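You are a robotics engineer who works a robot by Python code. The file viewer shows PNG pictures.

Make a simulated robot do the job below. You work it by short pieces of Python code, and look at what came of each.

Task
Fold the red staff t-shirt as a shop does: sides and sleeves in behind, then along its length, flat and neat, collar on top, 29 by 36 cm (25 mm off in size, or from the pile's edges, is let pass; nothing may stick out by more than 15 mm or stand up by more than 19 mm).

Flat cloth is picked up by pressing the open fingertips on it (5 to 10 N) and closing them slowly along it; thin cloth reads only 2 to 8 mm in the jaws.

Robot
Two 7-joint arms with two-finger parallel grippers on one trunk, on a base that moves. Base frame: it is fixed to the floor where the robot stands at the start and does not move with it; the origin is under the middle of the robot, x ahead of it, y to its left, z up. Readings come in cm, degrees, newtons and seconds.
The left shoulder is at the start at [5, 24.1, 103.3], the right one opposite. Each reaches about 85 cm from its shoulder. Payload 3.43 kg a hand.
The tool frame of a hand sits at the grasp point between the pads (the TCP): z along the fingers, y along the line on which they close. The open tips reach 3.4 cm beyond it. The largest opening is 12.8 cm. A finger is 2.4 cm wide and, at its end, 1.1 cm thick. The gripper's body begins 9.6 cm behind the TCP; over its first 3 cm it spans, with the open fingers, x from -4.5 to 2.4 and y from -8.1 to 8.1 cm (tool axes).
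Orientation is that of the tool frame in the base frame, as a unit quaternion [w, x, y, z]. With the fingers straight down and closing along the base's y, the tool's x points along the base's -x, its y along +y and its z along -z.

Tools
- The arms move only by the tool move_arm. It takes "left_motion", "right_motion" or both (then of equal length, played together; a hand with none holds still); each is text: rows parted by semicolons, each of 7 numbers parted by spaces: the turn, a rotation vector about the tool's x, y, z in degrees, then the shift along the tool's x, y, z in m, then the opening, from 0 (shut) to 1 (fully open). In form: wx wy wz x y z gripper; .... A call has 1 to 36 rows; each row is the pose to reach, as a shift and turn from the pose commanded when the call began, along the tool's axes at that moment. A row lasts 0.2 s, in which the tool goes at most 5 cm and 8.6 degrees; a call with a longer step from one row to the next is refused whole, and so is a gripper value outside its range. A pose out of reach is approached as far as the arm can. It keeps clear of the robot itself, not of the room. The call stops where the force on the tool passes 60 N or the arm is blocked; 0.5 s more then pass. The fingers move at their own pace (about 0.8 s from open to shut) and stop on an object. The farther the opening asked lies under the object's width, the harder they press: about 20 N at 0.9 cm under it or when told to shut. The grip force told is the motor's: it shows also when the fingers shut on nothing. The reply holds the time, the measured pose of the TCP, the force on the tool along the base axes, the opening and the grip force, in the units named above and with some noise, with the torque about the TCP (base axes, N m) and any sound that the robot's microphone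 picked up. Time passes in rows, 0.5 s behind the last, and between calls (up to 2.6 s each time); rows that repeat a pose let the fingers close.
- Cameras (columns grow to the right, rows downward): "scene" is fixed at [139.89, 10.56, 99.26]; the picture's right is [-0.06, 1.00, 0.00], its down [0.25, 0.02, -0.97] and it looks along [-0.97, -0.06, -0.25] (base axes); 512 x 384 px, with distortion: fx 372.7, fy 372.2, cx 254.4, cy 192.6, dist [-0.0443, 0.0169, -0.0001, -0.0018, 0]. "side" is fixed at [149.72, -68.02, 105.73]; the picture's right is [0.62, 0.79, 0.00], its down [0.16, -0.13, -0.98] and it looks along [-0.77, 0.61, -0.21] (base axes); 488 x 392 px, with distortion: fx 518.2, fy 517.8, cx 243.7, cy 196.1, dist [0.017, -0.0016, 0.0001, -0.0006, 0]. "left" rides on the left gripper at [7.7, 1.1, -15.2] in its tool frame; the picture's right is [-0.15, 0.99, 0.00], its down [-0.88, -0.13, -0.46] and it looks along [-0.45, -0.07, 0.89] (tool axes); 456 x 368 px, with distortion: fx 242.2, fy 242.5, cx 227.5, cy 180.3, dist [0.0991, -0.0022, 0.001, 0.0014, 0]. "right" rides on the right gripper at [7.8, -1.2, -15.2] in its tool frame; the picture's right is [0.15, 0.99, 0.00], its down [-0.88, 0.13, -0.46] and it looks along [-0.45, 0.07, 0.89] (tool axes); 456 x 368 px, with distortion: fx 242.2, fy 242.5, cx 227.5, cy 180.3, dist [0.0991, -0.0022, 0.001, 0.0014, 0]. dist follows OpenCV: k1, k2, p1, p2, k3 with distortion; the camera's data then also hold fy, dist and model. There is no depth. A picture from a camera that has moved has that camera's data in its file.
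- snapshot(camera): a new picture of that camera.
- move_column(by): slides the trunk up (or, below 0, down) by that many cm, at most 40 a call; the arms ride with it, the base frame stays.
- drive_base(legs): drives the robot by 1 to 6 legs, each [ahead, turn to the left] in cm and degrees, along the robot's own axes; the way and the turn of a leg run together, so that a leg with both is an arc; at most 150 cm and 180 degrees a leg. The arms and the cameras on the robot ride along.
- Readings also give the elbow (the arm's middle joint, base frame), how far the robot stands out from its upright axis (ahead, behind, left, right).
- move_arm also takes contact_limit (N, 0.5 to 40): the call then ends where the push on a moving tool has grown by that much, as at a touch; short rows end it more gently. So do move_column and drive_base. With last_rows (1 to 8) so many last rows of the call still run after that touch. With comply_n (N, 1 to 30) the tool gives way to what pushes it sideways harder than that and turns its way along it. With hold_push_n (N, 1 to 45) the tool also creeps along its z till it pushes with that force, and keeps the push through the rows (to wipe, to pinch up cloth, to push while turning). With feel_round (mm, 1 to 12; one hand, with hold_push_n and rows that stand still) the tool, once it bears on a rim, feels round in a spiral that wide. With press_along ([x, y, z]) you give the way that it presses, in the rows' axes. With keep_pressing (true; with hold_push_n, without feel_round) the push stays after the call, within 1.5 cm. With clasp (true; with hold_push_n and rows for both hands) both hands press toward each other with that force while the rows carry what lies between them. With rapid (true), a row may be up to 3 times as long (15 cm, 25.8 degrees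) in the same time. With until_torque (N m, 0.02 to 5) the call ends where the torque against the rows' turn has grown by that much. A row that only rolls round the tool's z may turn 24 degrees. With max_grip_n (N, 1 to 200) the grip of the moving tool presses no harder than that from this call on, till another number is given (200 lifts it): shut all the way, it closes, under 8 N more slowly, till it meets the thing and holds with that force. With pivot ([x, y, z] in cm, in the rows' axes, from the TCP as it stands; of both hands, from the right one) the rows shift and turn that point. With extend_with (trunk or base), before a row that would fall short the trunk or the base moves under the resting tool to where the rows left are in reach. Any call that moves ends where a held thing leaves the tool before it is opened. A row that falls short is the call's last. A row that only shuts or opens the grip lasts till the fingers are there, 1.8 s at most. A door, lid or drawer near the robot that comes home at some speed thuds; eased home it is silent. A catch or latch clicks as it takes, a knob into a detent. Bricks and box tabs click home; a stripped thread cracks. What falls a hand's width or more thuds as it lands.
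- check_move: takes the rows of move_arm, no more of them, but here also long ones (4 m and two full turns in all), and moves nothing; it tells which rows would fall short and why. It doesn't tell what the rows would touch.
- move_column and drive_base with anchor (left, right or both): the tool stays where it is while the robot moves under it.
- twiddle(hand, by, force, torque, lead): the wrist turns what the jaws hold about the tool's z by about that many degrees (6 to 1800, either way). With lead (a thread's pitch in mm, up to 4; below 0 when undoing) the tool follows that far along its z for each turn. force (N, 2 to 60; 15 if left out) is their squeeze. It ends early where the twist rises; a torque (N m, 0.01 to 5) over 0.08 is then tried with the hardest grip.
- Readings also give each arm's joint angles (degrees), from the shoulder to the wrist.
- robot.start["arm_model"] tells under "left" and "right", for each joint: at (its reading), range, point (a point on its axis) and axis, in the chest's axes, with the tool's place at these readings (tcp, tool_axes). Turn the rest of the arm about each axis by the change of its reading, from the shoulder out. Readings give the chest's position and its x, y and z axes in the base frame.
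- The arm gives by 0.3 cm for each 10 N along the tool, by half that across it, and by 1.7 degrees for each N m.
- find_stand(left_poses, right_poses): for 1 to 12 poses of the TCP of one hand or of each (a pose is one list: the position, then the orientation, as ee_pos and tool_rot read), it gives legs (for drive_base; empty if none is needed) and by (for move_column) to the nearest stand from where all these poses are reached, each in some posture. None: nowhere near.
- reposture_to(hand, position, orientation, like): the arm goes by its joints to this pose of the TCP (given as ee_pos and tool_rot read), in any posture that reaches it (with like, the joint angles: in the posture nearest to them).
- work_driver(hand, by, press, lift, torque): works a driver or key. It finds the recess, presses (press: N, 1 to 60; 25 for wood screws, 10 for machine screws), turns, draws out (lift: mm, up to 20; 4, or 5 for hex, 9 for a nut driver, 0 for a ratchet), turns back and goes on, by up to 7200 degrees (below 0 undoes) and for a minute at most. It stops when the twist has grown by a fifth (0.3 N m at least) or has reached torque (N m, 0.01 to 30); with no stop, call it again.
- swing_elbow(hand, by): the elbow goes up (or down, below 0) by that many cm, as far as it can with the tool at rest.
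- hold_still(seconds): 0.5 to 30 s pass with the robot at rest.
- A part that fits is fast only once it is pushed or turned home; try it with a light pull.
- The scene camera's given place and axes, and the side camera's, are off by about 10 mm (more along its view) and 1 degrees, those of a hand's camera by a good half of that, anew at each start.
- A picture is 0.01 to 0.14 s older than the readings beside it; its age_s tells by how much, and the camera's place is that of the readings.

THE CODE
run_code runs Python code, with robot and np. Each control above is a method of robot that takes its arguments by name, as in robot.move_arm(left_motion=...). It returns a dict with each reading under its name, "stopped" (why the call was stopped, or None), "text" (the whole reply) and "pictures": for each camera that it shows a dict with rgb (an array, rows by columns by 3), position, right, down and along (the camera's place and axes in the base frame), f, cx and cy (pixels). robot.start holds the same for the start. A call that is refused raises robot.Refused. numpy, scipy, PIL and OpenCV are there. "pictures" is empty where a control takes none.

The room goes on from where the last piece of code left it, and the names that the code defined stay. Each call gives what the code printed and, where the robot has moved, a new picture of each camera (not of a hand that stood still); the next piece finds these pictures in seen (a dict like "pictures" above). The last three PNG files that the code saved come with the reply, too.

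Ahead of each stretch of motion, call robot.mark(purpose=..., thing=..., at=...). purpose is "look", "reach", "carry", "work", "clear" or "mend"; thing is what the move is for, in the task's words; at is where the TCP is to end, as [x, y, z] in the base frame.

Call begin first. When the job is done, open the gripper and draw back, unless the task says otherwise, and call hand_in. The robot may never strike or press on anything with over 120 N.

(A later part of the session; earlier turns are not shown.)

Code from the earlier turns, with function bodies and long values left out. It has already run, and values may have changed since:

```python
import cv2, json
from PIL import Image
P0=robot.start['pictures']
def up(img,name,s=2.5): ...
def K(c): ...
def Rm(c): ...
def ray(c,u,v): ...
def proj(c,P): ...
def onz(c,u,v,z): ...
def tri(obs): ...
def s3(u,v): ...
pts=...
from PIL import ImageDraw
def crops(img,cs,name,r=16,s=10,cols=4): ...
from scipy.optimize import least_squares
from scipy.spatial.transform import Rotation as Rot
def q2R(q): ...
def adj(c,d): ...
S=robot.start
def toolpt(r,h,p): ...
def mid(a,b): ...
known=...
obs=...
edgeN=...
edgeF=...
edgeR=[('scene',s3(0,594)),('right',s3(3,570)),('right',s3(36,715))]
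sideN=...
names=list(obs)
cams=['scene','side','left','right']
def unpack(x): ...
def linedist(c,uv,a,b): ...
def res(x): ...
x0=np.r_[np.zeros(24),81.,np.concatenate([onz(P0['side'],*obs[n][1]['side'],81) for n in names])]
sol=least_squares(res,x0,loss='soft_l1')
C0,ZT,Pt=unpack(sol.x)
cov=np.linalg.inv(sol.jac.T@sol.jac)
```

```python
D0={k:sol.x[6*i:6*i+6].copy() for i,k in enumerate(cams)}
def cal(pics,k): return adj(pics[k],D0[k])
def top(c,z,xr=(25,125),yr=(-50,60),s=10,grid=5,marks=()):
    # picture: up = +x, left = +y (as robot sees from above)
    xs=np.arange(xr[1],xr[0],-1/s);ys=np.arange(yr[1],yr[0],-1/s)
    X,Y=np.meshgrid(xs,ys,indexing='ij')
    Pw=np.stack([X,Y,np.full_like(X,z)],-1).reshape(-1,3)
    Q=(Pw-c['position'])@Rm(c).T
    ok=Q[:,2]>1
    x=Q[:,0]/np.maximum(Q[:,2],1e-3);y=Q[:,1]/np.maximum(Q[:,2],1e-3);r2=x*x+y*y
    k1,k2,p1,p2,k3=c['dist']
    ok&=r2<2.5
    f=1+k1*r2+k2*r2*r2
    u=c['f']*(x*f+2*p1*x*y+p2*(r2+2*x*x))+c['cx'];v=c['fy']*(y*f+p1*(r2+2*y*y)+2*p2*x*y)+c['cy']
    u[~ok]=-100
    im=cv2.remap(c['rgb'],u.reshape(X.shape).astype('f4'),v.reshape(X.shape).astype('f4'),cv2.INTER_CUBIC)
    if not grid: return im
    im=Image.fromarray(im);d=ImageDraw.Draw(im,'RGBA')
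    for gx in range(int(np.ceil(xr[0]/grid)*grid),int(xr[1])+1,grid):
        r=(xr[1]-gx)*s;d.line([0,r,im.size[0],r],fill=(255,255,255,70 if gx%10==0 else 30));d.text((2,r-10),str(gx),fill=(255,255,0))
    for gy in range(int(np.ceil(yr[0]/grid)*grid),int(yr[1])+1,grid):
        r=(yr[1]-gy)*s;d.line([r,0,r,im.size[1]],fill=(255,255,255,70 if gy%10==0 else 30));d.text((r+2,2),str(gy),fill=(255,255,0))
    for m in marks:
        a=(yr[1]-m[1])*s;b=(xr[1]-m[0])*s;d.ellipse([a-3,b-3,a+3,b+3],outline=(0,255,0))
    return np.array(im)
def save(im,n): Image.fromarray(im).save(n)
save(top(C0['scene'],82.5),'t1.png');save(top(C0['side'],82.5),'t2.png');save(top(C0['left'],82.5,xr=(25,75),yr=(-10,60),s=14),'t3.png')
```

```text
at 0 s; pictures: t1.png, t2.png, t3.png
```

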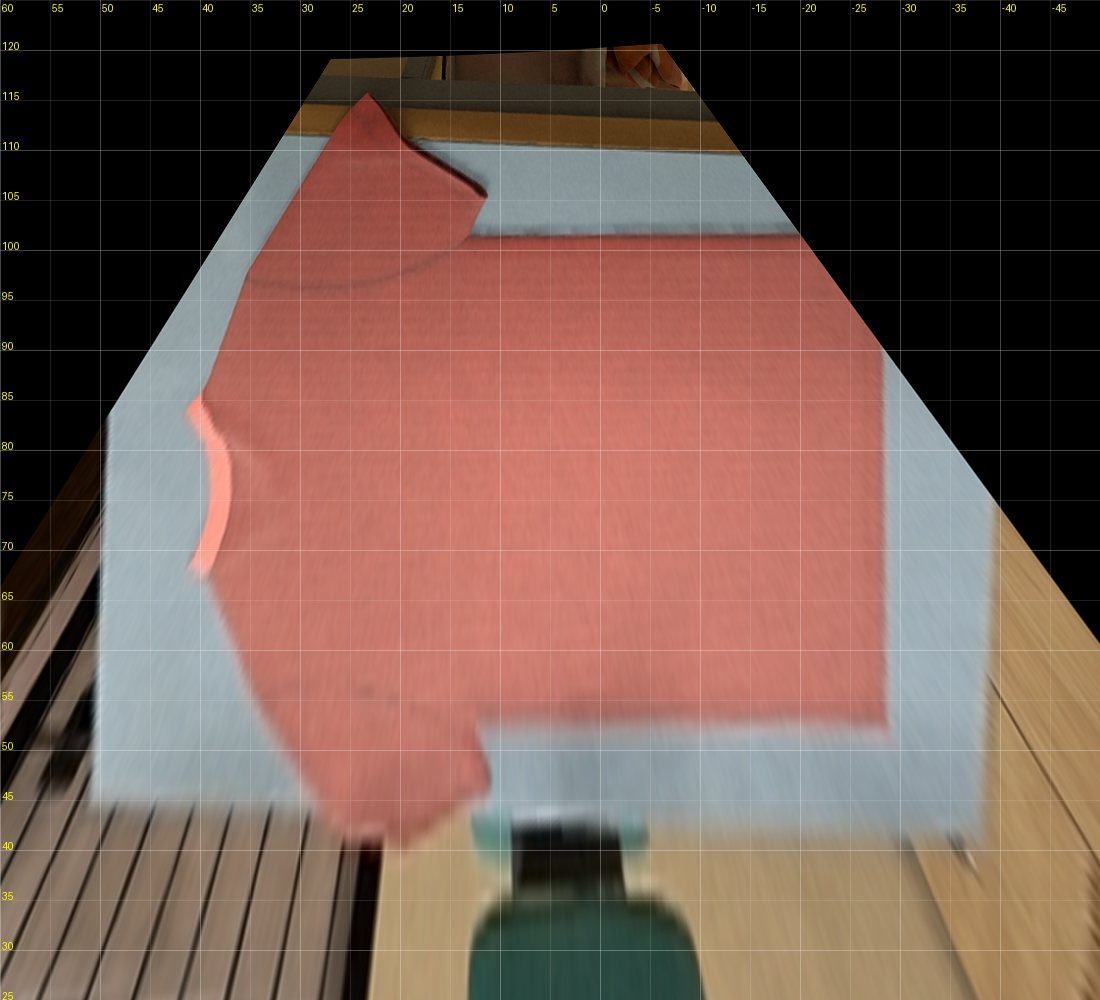

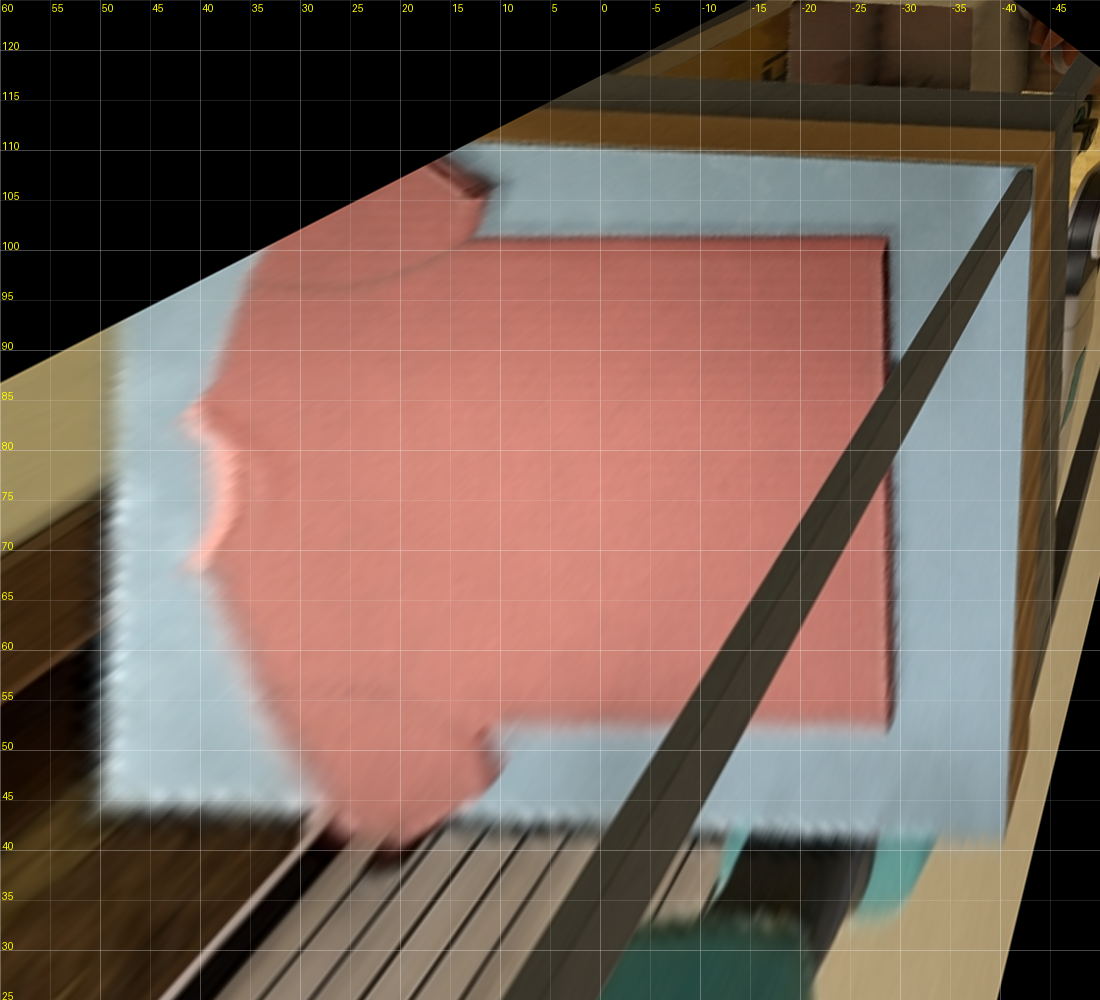

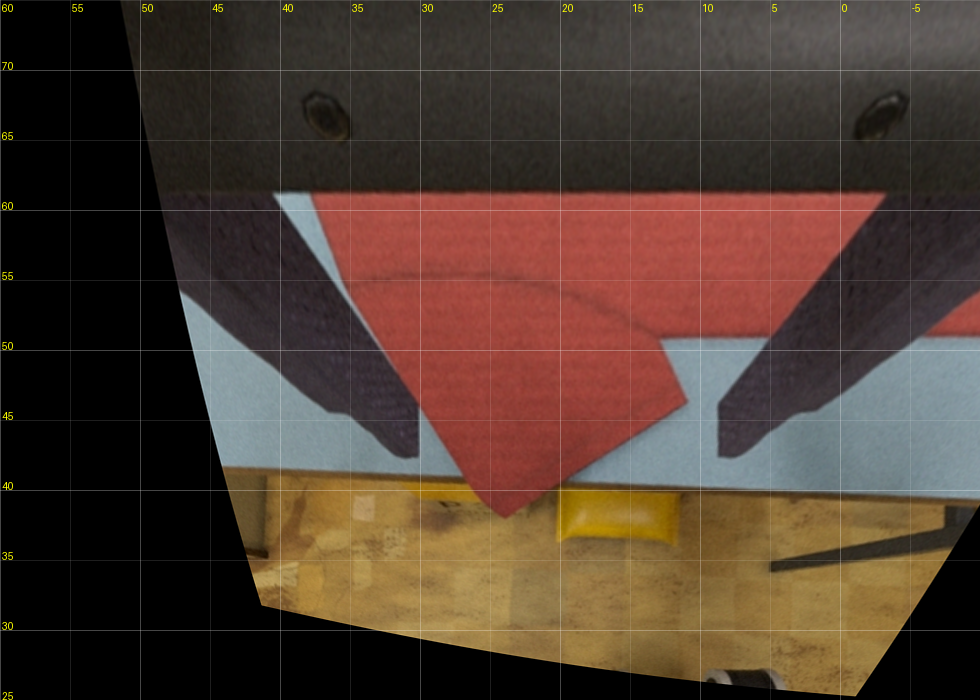

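```python
im=P0['side']['rgb'][200:392,0:260]
g=(np.clip(im/255.,0,1)**0.6*255).astype('u1')
up(g,'under.png',5)
def R2q(R):
    q=Rot.from_matrix(R).as_quat();return [q[3],q[0],q[1],q[2]]
RD=np.diag([-1.,1,-1])
def ori(yaw=0,fwd=0,side=0):
    # yaw about the tool axis first; then lean: fwd>0 fingers point to +x; side>0 fingers point to +y
    return (Rot.from_euler('x',side,degrees=True)*Rot.from_euler('y',-fwd,degrees=True)*Rot.from_euler('z',yaw,degrees=True)).as_matrix()@RD
print(ori(0,30)[:,2],ori(0,0,30)[:,2])
for x,f in [(80,0),(85,0),(90,0),(100,0),(100,30),(100,45),(100,60),(108,45),(108,60)]:
    try:
        r=robot.find_stand(left_poses=[[x,24,85]+R2q(ori(0,f))],right_poses=[[min(x,100),-26,85]+R2q(ori(0,f))])
        print(x,f,{k:v for k,v in r.items() if k!='pictures'})
    except Exception as e: print(x,f,e)
```

```text
[ 0.5        0.        -0.8660254] [ 0.         0.5       -0.8660254]
80 0 {'stopped': None, 'text': 'legs: [[22.5, 0.0]]\nby: 0.0', 'legs': [[22.5, 0.0]], 'by': 0.0}
85 0 {'stopped': None, 'text': 'legs: [[22.5, 0.0]]\nby: 0.0', 'legs': [[22.5, 0.0]], 'by': 0.0}
90 0 {'stopped': None, 'text': 'legs: None\nby: None', 'legs': None, 'by': None}
100 0 {'stopped': None, 'text': 'legs: None\nby: None', 'legs': None, 'by': None}
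100 30 {'stopped': None, 'text': 'legs: None\nby: None', 'legs': None, 'by': None}
100 45 {'stopped': None, 'text': 'legs: [[22.5, 0.0]]\nby: 0.0', 'legs': [[22.5, 0.0]], 'by': 0.0}
100 60 {'stopped': None, 'text': 'legs: [[22.5, 0.0]]\nby: -10.0', 'legs': [[22.5, 0.0]], 'by': -10.0}
108 45 {'stopped': None, 'text': 'legs: None\nby: None', 'legs': None, 'by': None}
108 60 {'stopped': None, 'text': 'legs: None\nby: None', 'legs': None, 'by': None}
at 0 s; pictures: scene, side, under.png
```

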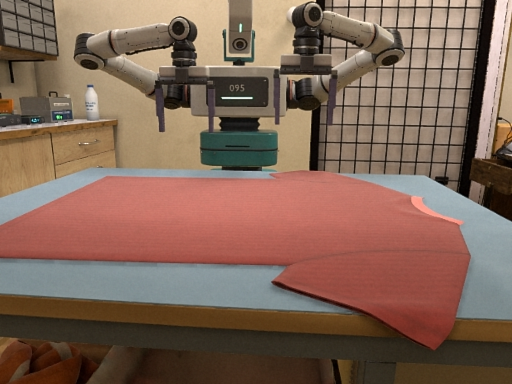

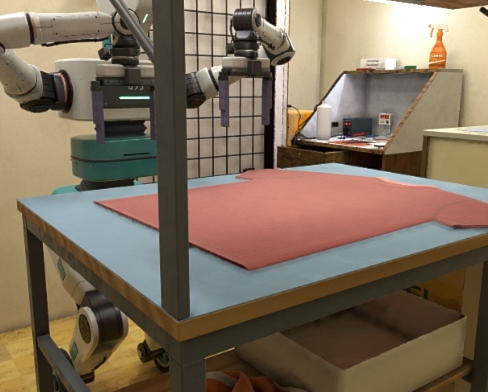

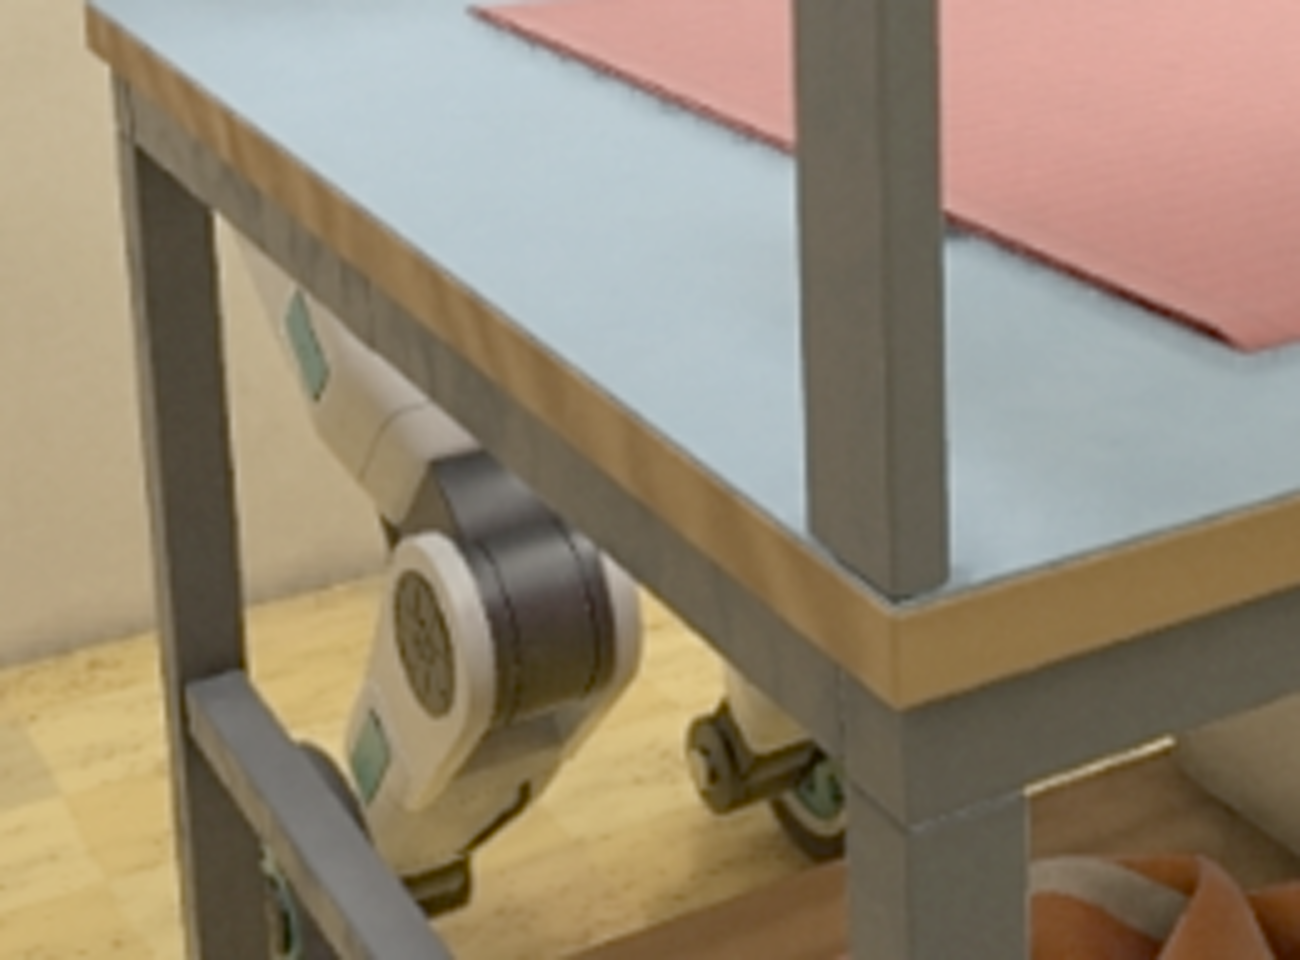

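```python
for n,o in {'pil1':[('left',500,305),('right',688,322)],'pil2':[('left',712,284),('right',888,360)],'legfoot':[('left',317,292),('right',500,246)],'patch':[('left',1079,284),('right',1192,455)],'knee':[('left',285,45),('right',1005,108)]}.items():
    p,e=tri([(C0[k],*s3(u,v)) for k,u,v in o]);print(n,p.round(1),e)
print('box',onz(C0['right'],*s3(920,408),0).round(1),onz(C0['right'],*s3(920,408),25).round(1))
# waist front, side camera
for y in (-10,0):
    for uv in [(100,325),(127,325)]:
        c=C0['side'];d=ray(c,*uv);print(y,uv,(c['position']+d*(y-c['position'][1])/d[1]).round(1))
AM=robot.start['arm_model']
def fk(h,q):
    m=AM[h];T=np.eye(4);pts=[];axs=[]
    for i in range(7):
        a=np.array(m['axis'][i]);a=a/np.linalg.norm(a);p=np.array(m['point'][i])
        pts.append(T[:3,:3]@p+T[:3,3]);axs.append(T[:3,:3]@a)
        R=Rot.from_rotvec(a*np.radians(q[i]-m['at'][i])).as_matrix()
        A=np.eye(4);A[:3,:3]=R;A[:3,3]=p-R@p;T=T@A
    return T[:3,:3]@np.array(m['tcp'])+T[:3,3],T[:3,:3]@np.array(m['tool_axes']).T,np.array(pts),np.array(axs)
for h in AM:
    p,R,pts,ax=fk(h,AM[h]['at']);print(h,np.linalg.norm(pts[3]-pts[1]),np.linalg.norm(pts[5]-pts[3]),np.linalg.norm(p-pts[5]))
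    for e in (2,10,20,30,40,144):
        q=list(AM[h]['at']);q[3]=e;p,R,pts,ax=fk(h,q);print(e,np.linalg.norm(pts[5]-pts[1]).round(1),end='; ')
for x,y in [(85,24),(86.5,24),(88,24)]:
    r=robot.find_stand(left_poses=[[x,y,85]+R2q(ori())]);print(x,r['text'])
```

```text
pil1 [ 46.4 -10.    3.2] [array([0. , 0.8]), array([ 0.3, -0.8])]
pil2 [48.3 20.6  0.2] [array([-0. ,  0.8]), array([ 0.3, -0.7])]
legfoot [ 41.7 -38.   -3.3] [array([-0., -0.]), array([-0.,  0.])]
patch [58.1 74.  -4.5] [array([-0.2,  1. ]), array([ 0.5, -0.8])]
knee [23.9  1.1 68.5] [array([-3. , -8.9]), array([-3.6,  8.1])]
box [55.2 27.6  0. ] [48.8 18.2 25. ]
-10 (100, 325) [  4.9 -10.   31.6]
-10 (127, 325) [ 24.3 -10.   39.2]
0 (100, 325) [-20.1   0.   18.8]
0 (127, 325) [ 2.7  0.  27.7]
left 31.072948041664798 30.070854660285267 23.600156779140256
2 61.1; 10 61.1; 20 60.8; 30 60.0; 40 58.7; 144 22.7; right 31.065236197395958 30.07270689512336 23.600002118643975
2 61.1; 10 61.1; 20 60.8; 30 60.0; 40 58.7; 144 22.7; 85 legs: [[0.0, 26.6], [16.77, 0.0], [0.0, -86.6]]
by: 0.0
86.5 legs: [[0.0, 26.6], [16.77, 0.0], [0.0, -86.6]]
by: 0.0
88 legs: [[0.0, 45.0], [21.21, 0.0], [0.0, -105.0]]
by: 0.0
at 0 s; pictures: scene, side
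```

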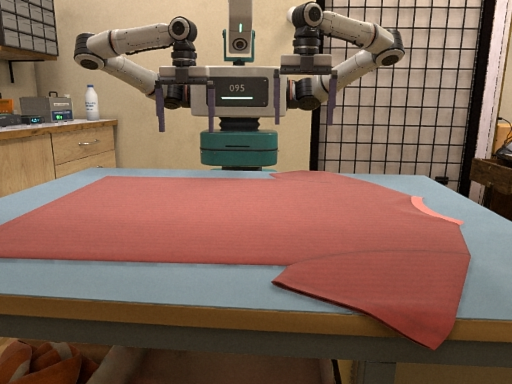

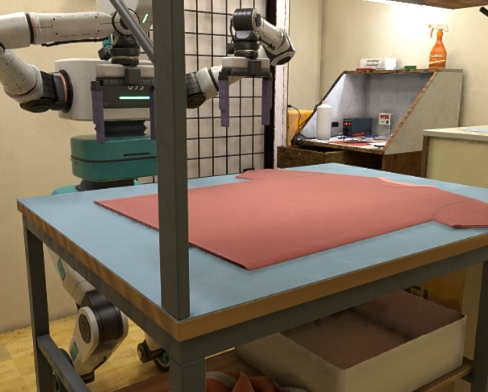

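```python
from scipy.spatial.transform import Slerp
from scipy.interpolate import PchipInterpolator
last=robot.start
def pose(h,r=None):
    r=r or last
    return np.array(r[h+'_ee_pos'],float),q2R(r[h+'_tool_rot'])
def rows(h,path,start=None):
    p0,R0=start or pose(h);out=[];pp,Rp=p0,R0
    for p,R,g in path:
        assert np.linalg.norm(p-pp)<4.95,('step',h,np.linalg.norm(p-pp))
        assert np.degrees(Rot.from_matrix(Rp.T@R).magnitude())<8.55,('turn',h,np.degrees(Rot.from_matrix(Rp.T@R).magnitude()))
        pp,Rp=p,R
        w=Rot.from_matrix(R0.T@R).as_rotvec(degrees=True);s=R0.T@(p-p0)/100
        out.append(' '.join(f'{v:.3f}' for v in w)+' '+' '.join(f'{v:.5f}' for v in s)+f' {np.clip(g/12.8,0,1):.4f}')
    return '; '.join(out)
def ease(t,a=.2):
    t=np.asarray(t,float);v=1/(1-a)
    return np.where(t<a,v*t*t/(2*a),np.where(t>1-a,1-v*(1-t)**2/(2*a),v*(t-a/2)))
def spline(keys,n,a=.2):
    # keys: (time 0..1, pos, R, opening cm)
    ts=np.array([k[0] for k in keys],float)
    P=PchipInterpolator(ts,np.array([k[1] for k in keys],float));Sl=Slerp(ts,Rot.from_matrix([k[2] for k in keys]))
    s=np.clip(ease(np.arange(1,n+1)/n,a),0,1)
    return [(P(t),Sl(t).as_matrix(),float(np.interp(t,ts,[k[3] for k in keys]))) for t in s]
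def show(r):
    print('t',r['t'],'stopped',r['stopped'])
    for h in('left','right'):
        print(h,r[h+'_ee_pos'],'z',q2R(r[h+'_tool_rot'])[:,2].round(2),'F',r[h+'_contact_force'],'w',r[h+'_gripper_width'],'gf',r[h+'_grasp_force'],'q',r[h+'_joint angles'],'el',r[h+'_elbow'])
    print('chest',r['chest position'],'base',r['robot x, y, heading'])
    for l in r['text'].split('\n'):
        if not any(l.startswith(k) for k in('t:','left_','right_','trunk','robot x','stands','chest')): print('  >',l)
def go(L=None,R=None,**kw):
    global last
    a={}
    if L: a['left_motion']=rows('left',L)
    if R: a['right_motion']=rows('right',R)
    last=robot.move_arm(**a,**kw);show(last);return last
def chk(L=None,R=None):
    a={}
    if L: a['left_motion']=rows('left',L)
    if R: a['right_motion']=rows('right',R)
    print(robot.check_move(**a)['text'])
for uv in [(1078,632),(1000,520),(960,470),(890,375),(810,312),(700,398),(541,539)]: print(uv,onz(C0['left'],*s3(*uv),82.4).round(2))
pL,RL=pose('left');pR,RR=pose('right')
gL=np.array([43.6,25.7,85.7]);gR=np.array([53.8,-26.5,85.7])
L=spline([(0,pL,RL,12.8),(1,gL+[0,0,4],ori(31),3.8)],14)
R=spline([(0,pR,RR,12.8),(1,gR+[0,0,4],ori(-90),3.8)],14)
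chk(L,R)
```

```text
(1078, 632) [55.12 35.65 82.4 ]
(1000, 520) [48.51 31.84 82.4 ]
(960, 470) [45.79 30.06 82.4 ]
(890, 375) [41.09 27.14 82.4 ]
(810, 312) [38.07 24.05 82.4 ]
(700, 398) [40.85 19.23 82.4 ]
(541, 539) [46.45 10.9  82.4 ]
every row is in reach
at 0 s; pictures: scene, side
```

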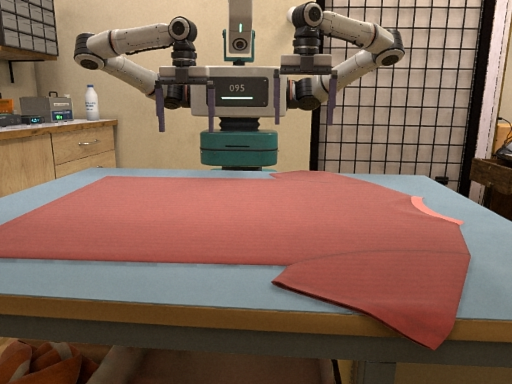

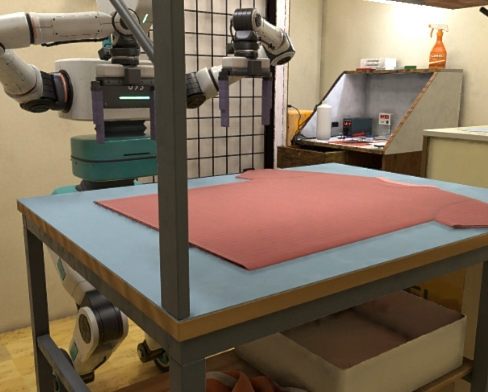

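```python
gL=np.array([43.6,25.8,85.7]);gR=np.array([53.8,-26.5,85.7])
L=spline([(0,pL,RL,12.8),(1,gL+[0,0,2.5],ori(32),3.8)],14)
R=spline([(0,pR,RR,12.8),(1,gR+[0,0,2.5],ori(-90),3.8)],14)
robot.mark(purpose='reach',thing='red staff t-shirt: near sleeve and near hem corner',at=list(gL))
r=go(L,R)
print(r['pictures'].keys())
```

```text
t 3.2 stopped None
left [43.63, 25.8, 88.2] z [-0.  0. -1.] F [-0.3, -1.2, 1.7] w 3.93 gf 0.0 q [118.3, 52.9, -110.2, 106.8, -73.3, 88.2, -97.6] el [23.1, 47.7, 112.3]
right [53.84, -26.48, 88.21] z [-0. -0. -1.] F [-0.2, -1.8, -0.6] w 3.99 gf 0.0 q [107.9, 40.6, -102.9, 78.7, -76.5, 91.9, -53.3] el [28.7, -42.8, 110.5]
chest [0.01, 0.01, 103.3] base [0.22, 0.06, 0.1]
  > left joints allow a turn about the tool's z of: [70.0, -280.0]
  > right joints allow a turn about the tool's z of: [230.0, -120.0]
dict_keys([])
at 3 s; pictures: scene, right, left, side
```

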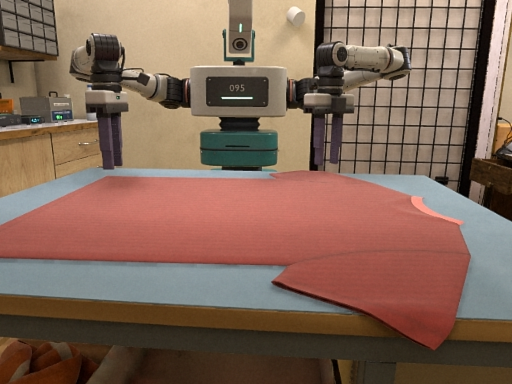

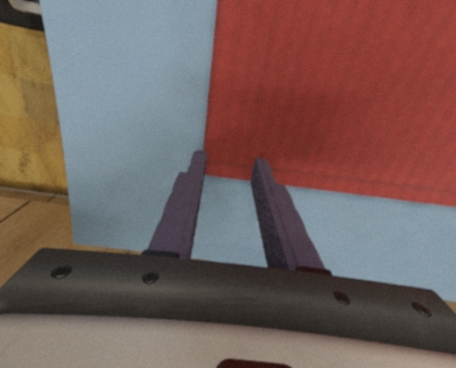

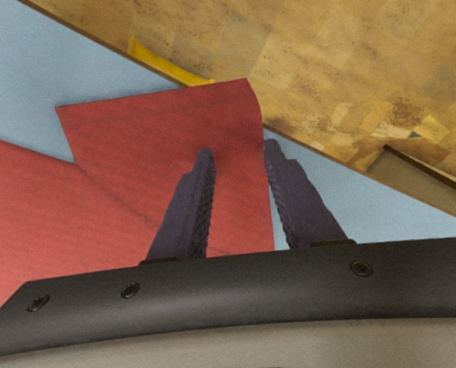

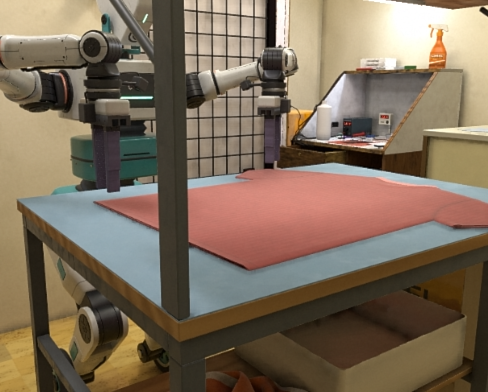

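```python
def foot(h,r=None,w=None):
    r=r or last;w=w or r[h+'_gripper_width']
    return [toolpt(r,h,[a,s*(w/2+b),3.4]) for a in(-1.2,1.2) for s in(-1,1) for b in(0,1.1)]
S1=dict(seen);R1=last
a=top(cal(seen,'left'),82.4,xr=(33,60),yr=(8,38),s=25,grid=2,marks=foot('left'))
b=top(cal(seen,'right'),82.4,xr=(38,65),yr=(-42,-12),s=25,grid=2,marks=foot('right'))
save(np.hstack([a,b]),'t1.png')
def overlay(c,pts,s=3):
    im=cv2.resize(c['rgb'],None,fx=s,fy=s,interpolation=cv2.INTER_CUBIC)
    for u,v in proj(c,pts): cv2.circle(im,(int((u+.5)*s),int((v+.5)*s)),3,(0,255,0),1)
    return im
save(np.hstack([overlay(cal(seen,h),foot(h))[200:800,350:1050] for h in('left','right')]),'t2.png')
```

```text
at 3 s; pictures: t1.png, t2.png
```

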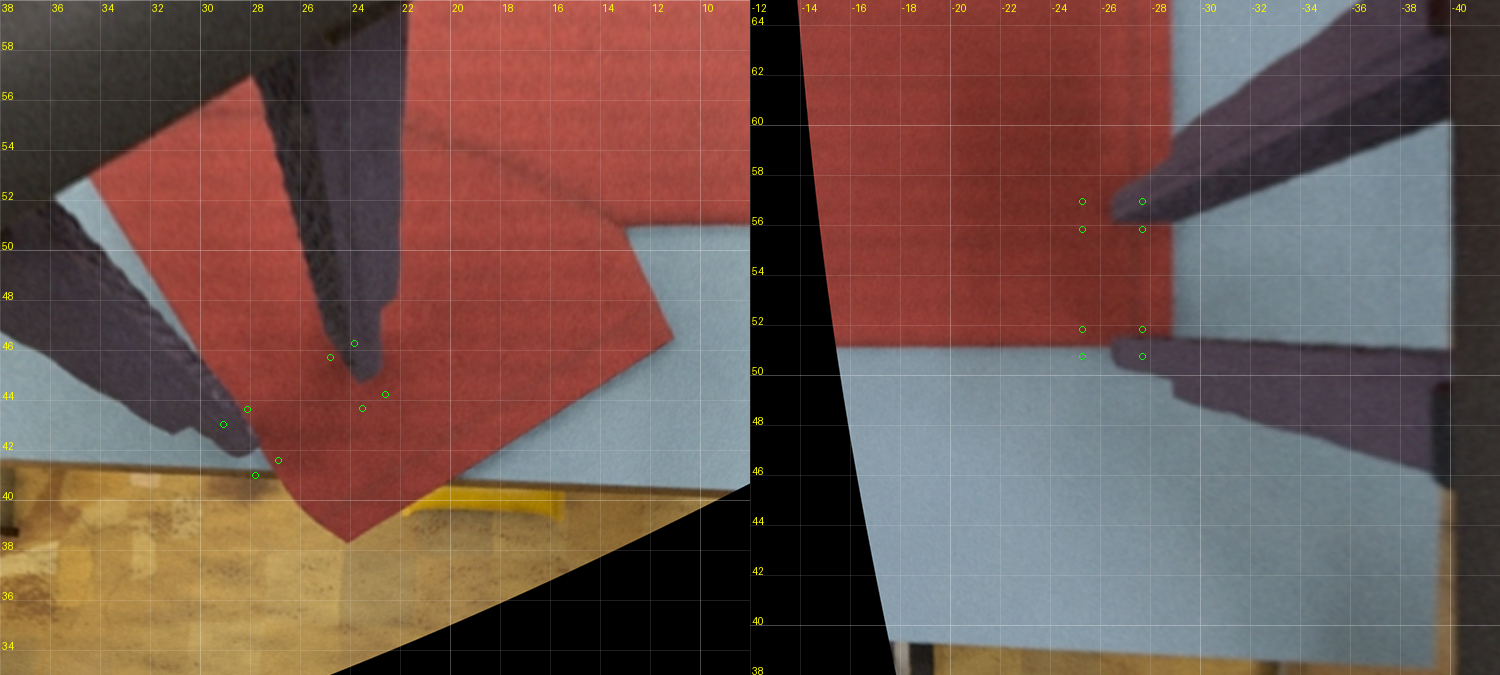

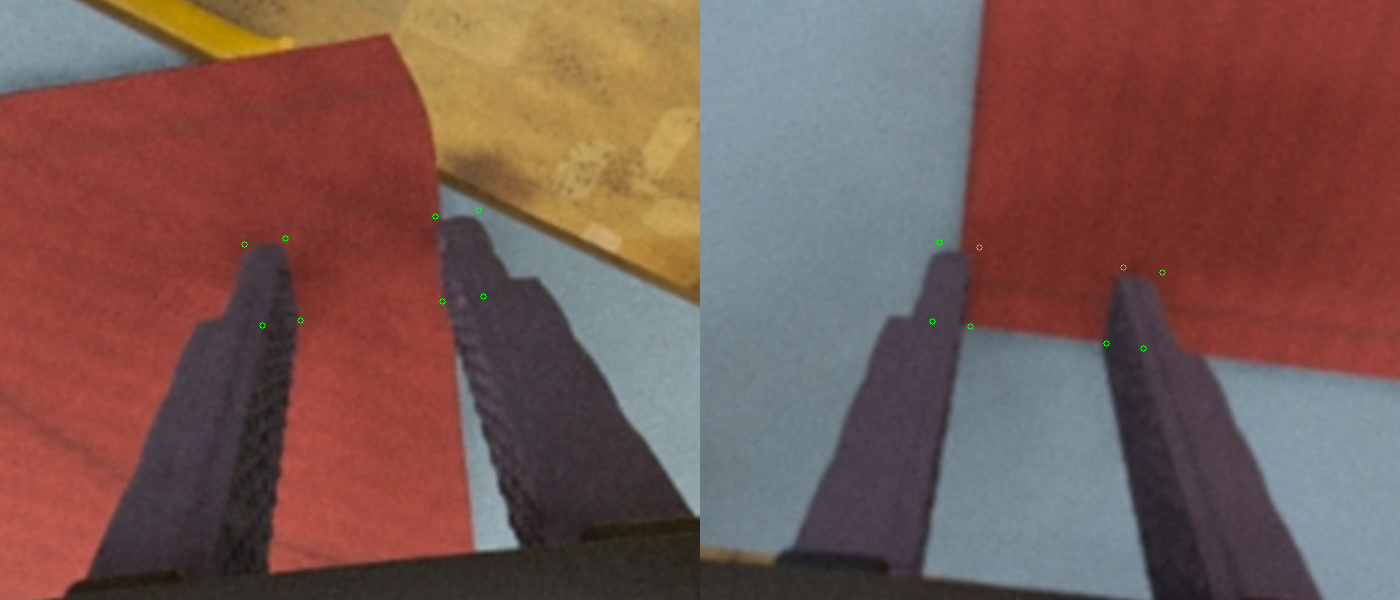

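```python
gL=np.array([43.8,25.5,86.0]);gR=np.array([53.8,-26.6,86.0])
pL,RL=pose('left');pR,RR=pose('right')
go(spline([(0,pL,RL,3.8),(1,gL,ori(32),3.8)],4),spline([(0,pR,RR,3.8),(1,gR,ori(-90),3.8)],4))
def pinchrows(w,n0=5,step=.4,n1=2):
    ws=[w]*n0+list(np.arange(w-step,0.39,-step))+[0]*(1+n1)
    return '; '.join(f'0 0 0 0 0 0 {x/12.8:.4f}' for x in ws)
robot.mark(purpose='work',thing='red staff t-shirt: pinch up near sleeve and near hem corner',at=list(gL))
last=robot.move_arm(left_motion=pinchrows(3.8),right_motion=pinchrows(3.8),hold_push_n=7);show(last)
```

```text
t 4.4 stopped None
left [43.8, 25.51, 85.99] z [-0.  0. -1.] F [-0.6, 0.2, 0.7] w 3.93 gf 0.1 q [115.7, 52.6, -111.0, 107.4, -75.5, 85.6, -96.3] el [23.6, 47.6, 111.5]
right [53.71, -26.62, 85.93] z [ 0.    0.01 -1.  ] F [0.0, -2.9, -0.5] w 3.99 gf 0.2 q [105.8, 42.0, -103.4, 80.7, -78.0, 88.9, -52.8] el [28.6, -43.4, 109.5]
chest [0.01, 0.0, 103.3] base [0.22, 0.06, 0.1]
  > left joints allow a turn about the tool's z of: [70.0, -270.0]
  > right joints allow a turn about the tool's z of: [230.0, -120.0]
t 13.5 stopped None
left [43.78, 25.4, 85.67] z [ 0.01 -0.01 -1.  ] F [0.2, -1.9, 5.6] w 0.73 gf 4.2 q [114.9, 53.1, -110.5, 107.8, -76.1, 84.9, -96.3] el [23.5, 47.8, 111.1]
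right [53.87, -26.57, 85.62] z [ 0.01  0.01 -1.  ] F [1.8, -3.0, 7.6] w 0.82 gf 3.2 q [105.2, 41.8, -103.2, 80.5, -78.4, 88.4, -52.5] el [28.7, -43.3, 109.3]
chest [-0.08, -0.0, 103.3] base [0.22, 0.06, 0.1]
  > left joints allow a turn about the tool's z of: [70.0, -270.0]
  > right joints allow a turn about the tool's z of: [230.0, -120.0]
at 14 s; pictures: scene, right, left, side
```

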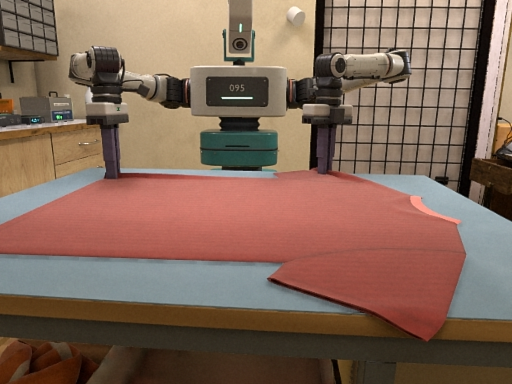

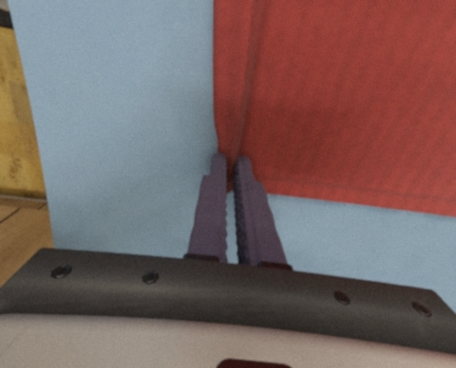

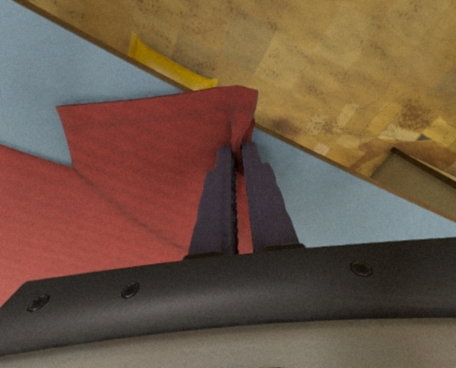

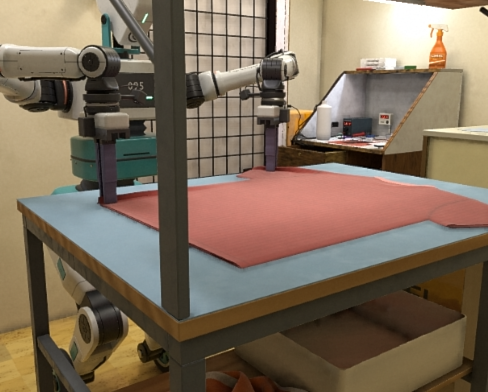

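```python
print(last['text'])
save(np.hstack([cv2.resize(seen[h]['rgb'][60:260,140:330],None,fx=4,fy=4,interpolation=cv2.INTER_CUBIC) for h in('left','right')]),'t2.png')
save(top(cal(seen,'scene'),82.5),'t1.png')
save(np.vstack([cv2.resize(seen['side']['rgb'][150:280,70:330],None,fx=5,fy=5,interpolation=cv2.INTER_CUBIC),cv2.resize(seen['scene']['rgb'][150:210,90:350],None,fx=5,fy=5,interpolation=cv2.INTER_CUBIC)]),'t3.png')
```

```text
t: 13.5
left_ee_pos: [43.78, 25.4, 85.67]
left_tool_rot: [0.002, -0.277, 0.961, -0.005]
left_contact_force: [0.2, -1.9, 5.6]
left_mean force: [0.13, -1.45, 6.62]
left_wrist_torque: [0.28, 0.17, 0.15]
left_gripper_width: 0.73
left_grasp_force: 4.2
left_joint angles: [114.9, 53.1, -110.5, 107.8, -76.1, 84.9, -96.3]
left_elbow: [23.5, 47.8, 111.1]
right_ee_pos: [53.87, -26.57, 85.62]
right_tool_rot: [0.001, 0.708, 0.706, 0.006]
right_contact_force: [1.8, -3.0, 7.6]
right_mean force: [1.57, -2.96, 6.65]
right_wrist_torque: [0.47, -0.06, -0.04]
right_gripper_width: 0.82
right_grasp_force: 3.2
right_joint angles: [105.2, 41.8, -103.2, 80.5, -78.4, 88.4, -52.5]
right_elbow: [28.7, -43.3, 109.3]
left joints allow a turn about the tool's z of: [70.0, -270.0]
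right joints allow a turn about the tool's z of: [230.0, -120.0]
trunk travel left (down, up): [-20.4, 19.7]
robot x, y, heading: [0.22, 0.06, 0.1]
stands out: [60.0, 28.0, 55.0, 50.0]
chest position: [-0.08, -0.0, 103.3]
chest axes: [[1.0, 0.0, 0.0011], [0.0, 1.0, 0.0], [-0.0011, 0.0, 1.0]]
at 14 s; pictures: t2.png, t1.png, t3.png
```

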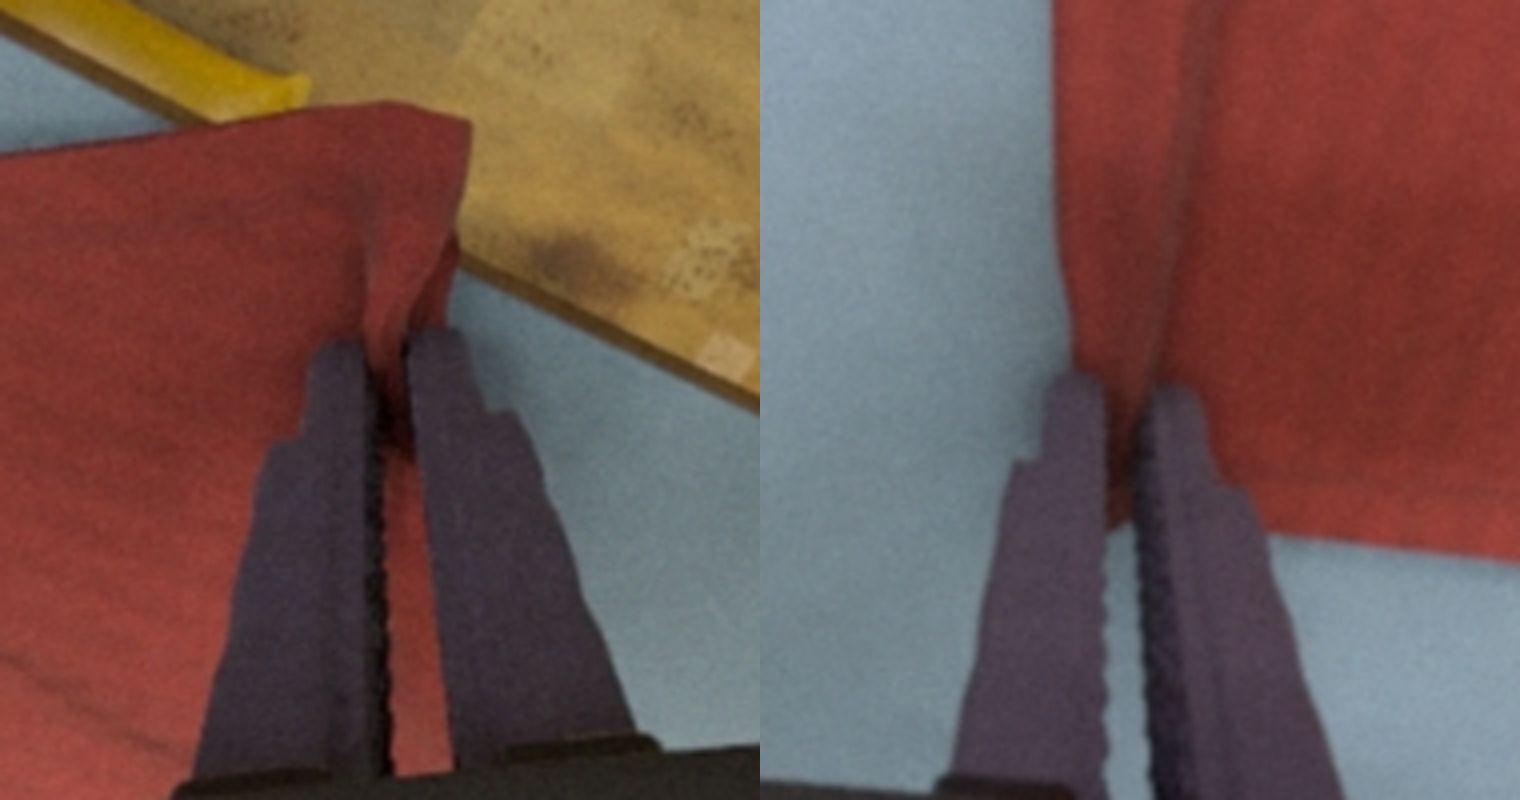

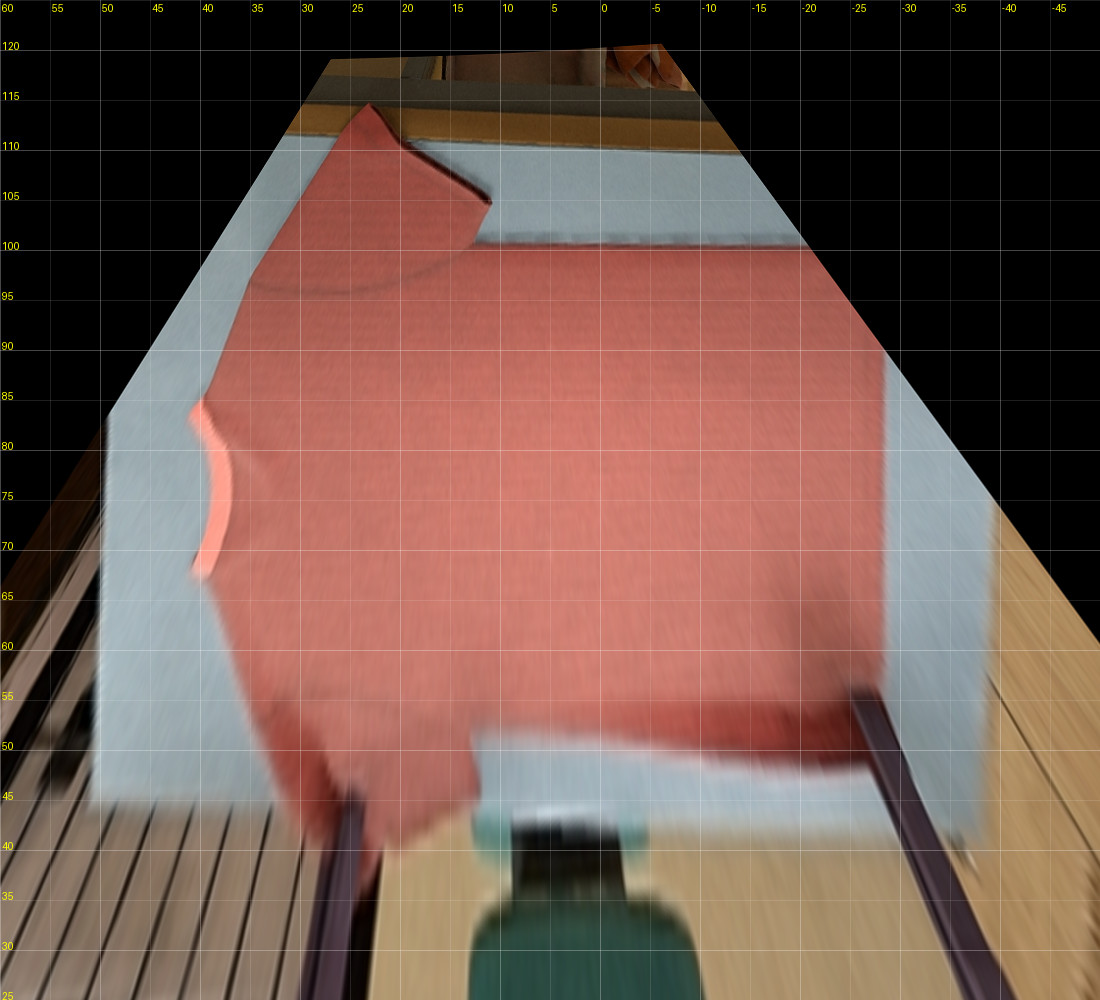

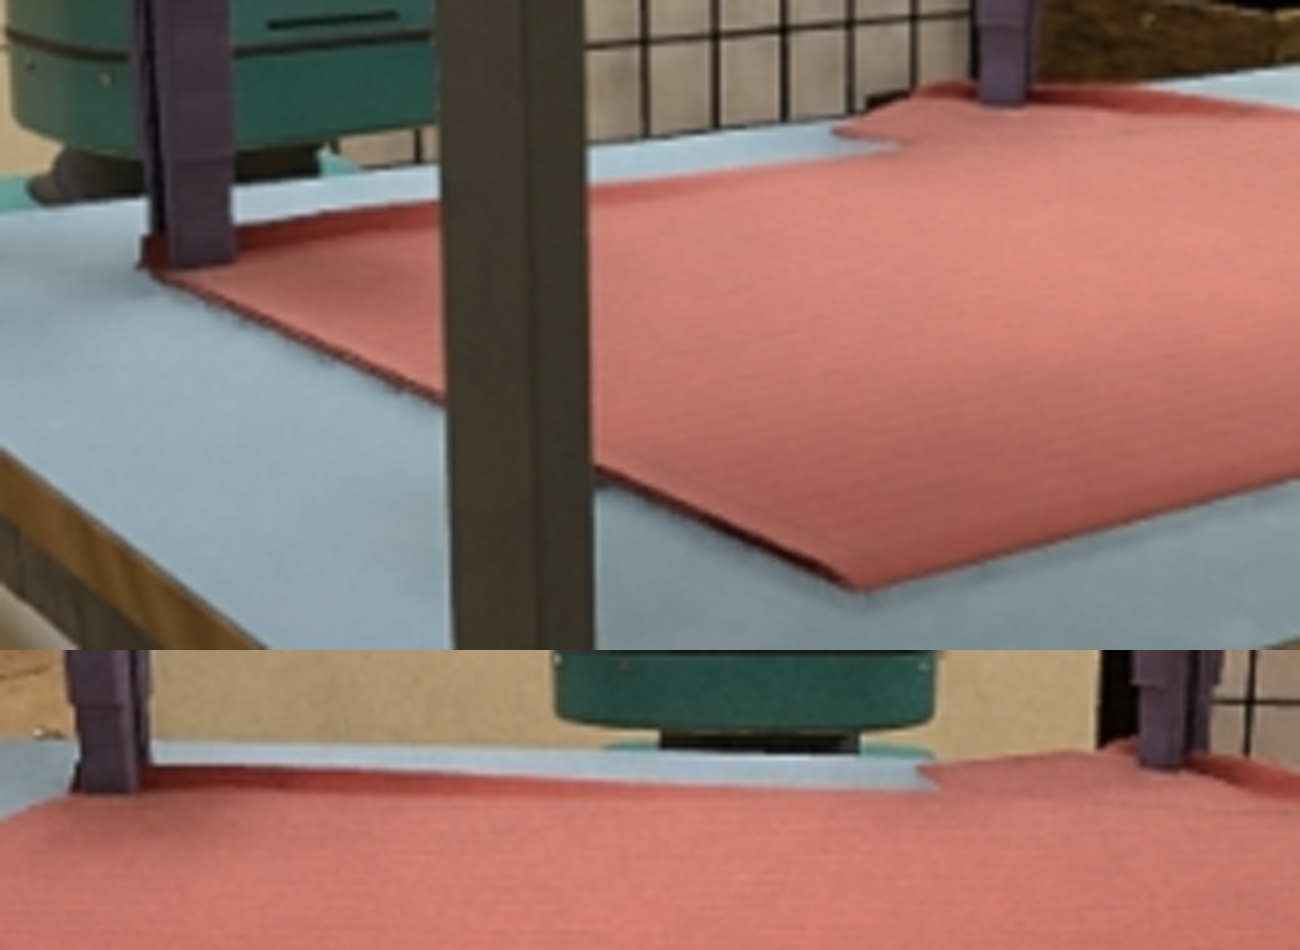

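```python
pL,RL=pose('left');pR,RR=pose('right')
RL=ori(32);RR=ori(-90)
def drag(p,R): return spline([(0,p,R,0),(.2,p+[-1.8,0,2.2],R,0),(.45,p+[-6.3,0,3.7],R,0),(1,p+[-15.5,0,4.5],R,0)],14)
L=drag(pL,RL);R=drag(pR,RR)
chk(L,R)
robot.mark(purpose='carry',thing='red staff t-shirt: draw it nearer by its near side',at=list(L[-1][0]))
r=go(L,R)
```

```text
every row is in reach
t 16.7 stopped None
left [28.32, 25.46, 89.93] z [-0.01  0.01 -1.  ] F [2.0, -1.0, -1.2] w 0.36 gf 19.6 q [127.1, 68.8, -104.7, 137.7, -66.0, 94.5, -79.8] el [15.7, 52.3, 110.7]
right [38.33, -26.67, 89.76] z [-0.01 -0.   -1.  ] F [2.1, -1.1, -1.8] w 0.46 gf 20.3 q [116.0, 61.0, -100.9, 117.4, -73.1, 95.3, -34.3] el [20.2, -50.3, 110.2]
chest [0.01, 0.0, 103.22] base [0.22, 0.06, 0.1]
  > left joints allow a turn about the tool's z of: [90.0, -260.0]
  > right joints allow a turn about the tool's z of: [210.0, -140.0]
at 17 s; pictures: scene, right, left, side
```

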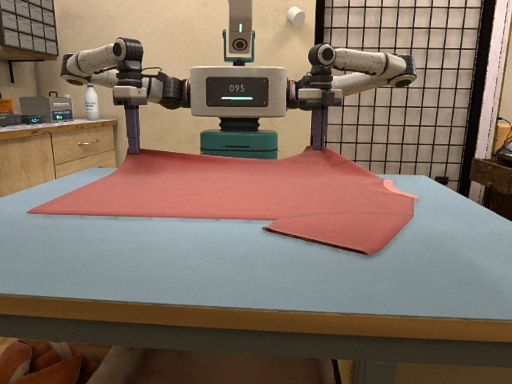

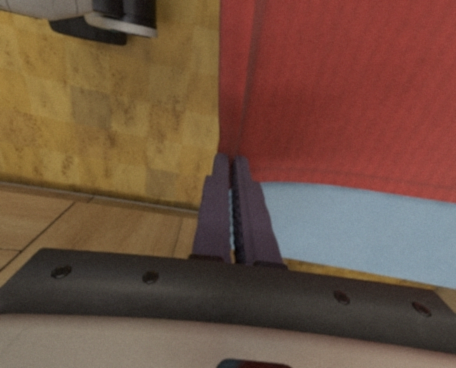

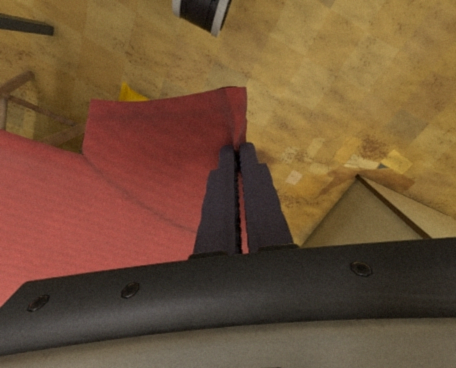

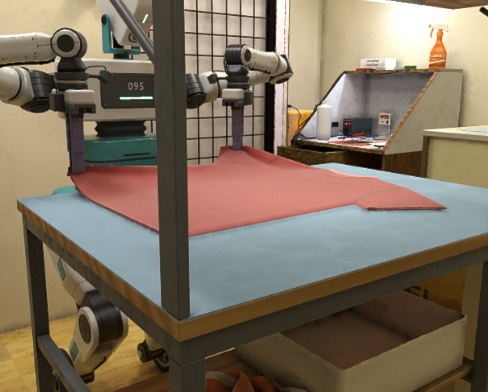

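```python
save(top(cal(seen,'scene'),82.4,xr=(35,105),yr=(-40,50),s=14),'t1.png')
save(top(cal(seen,'side'),82.4,xr=(35,105),yr=(-40,50),s=14),'t2.png')
up(seen['side']['rgb'][120:260,40:470],'t3.png',3.5)
```

```text
at 17 s; pictures: t1.png, t2.png, t3.png
```

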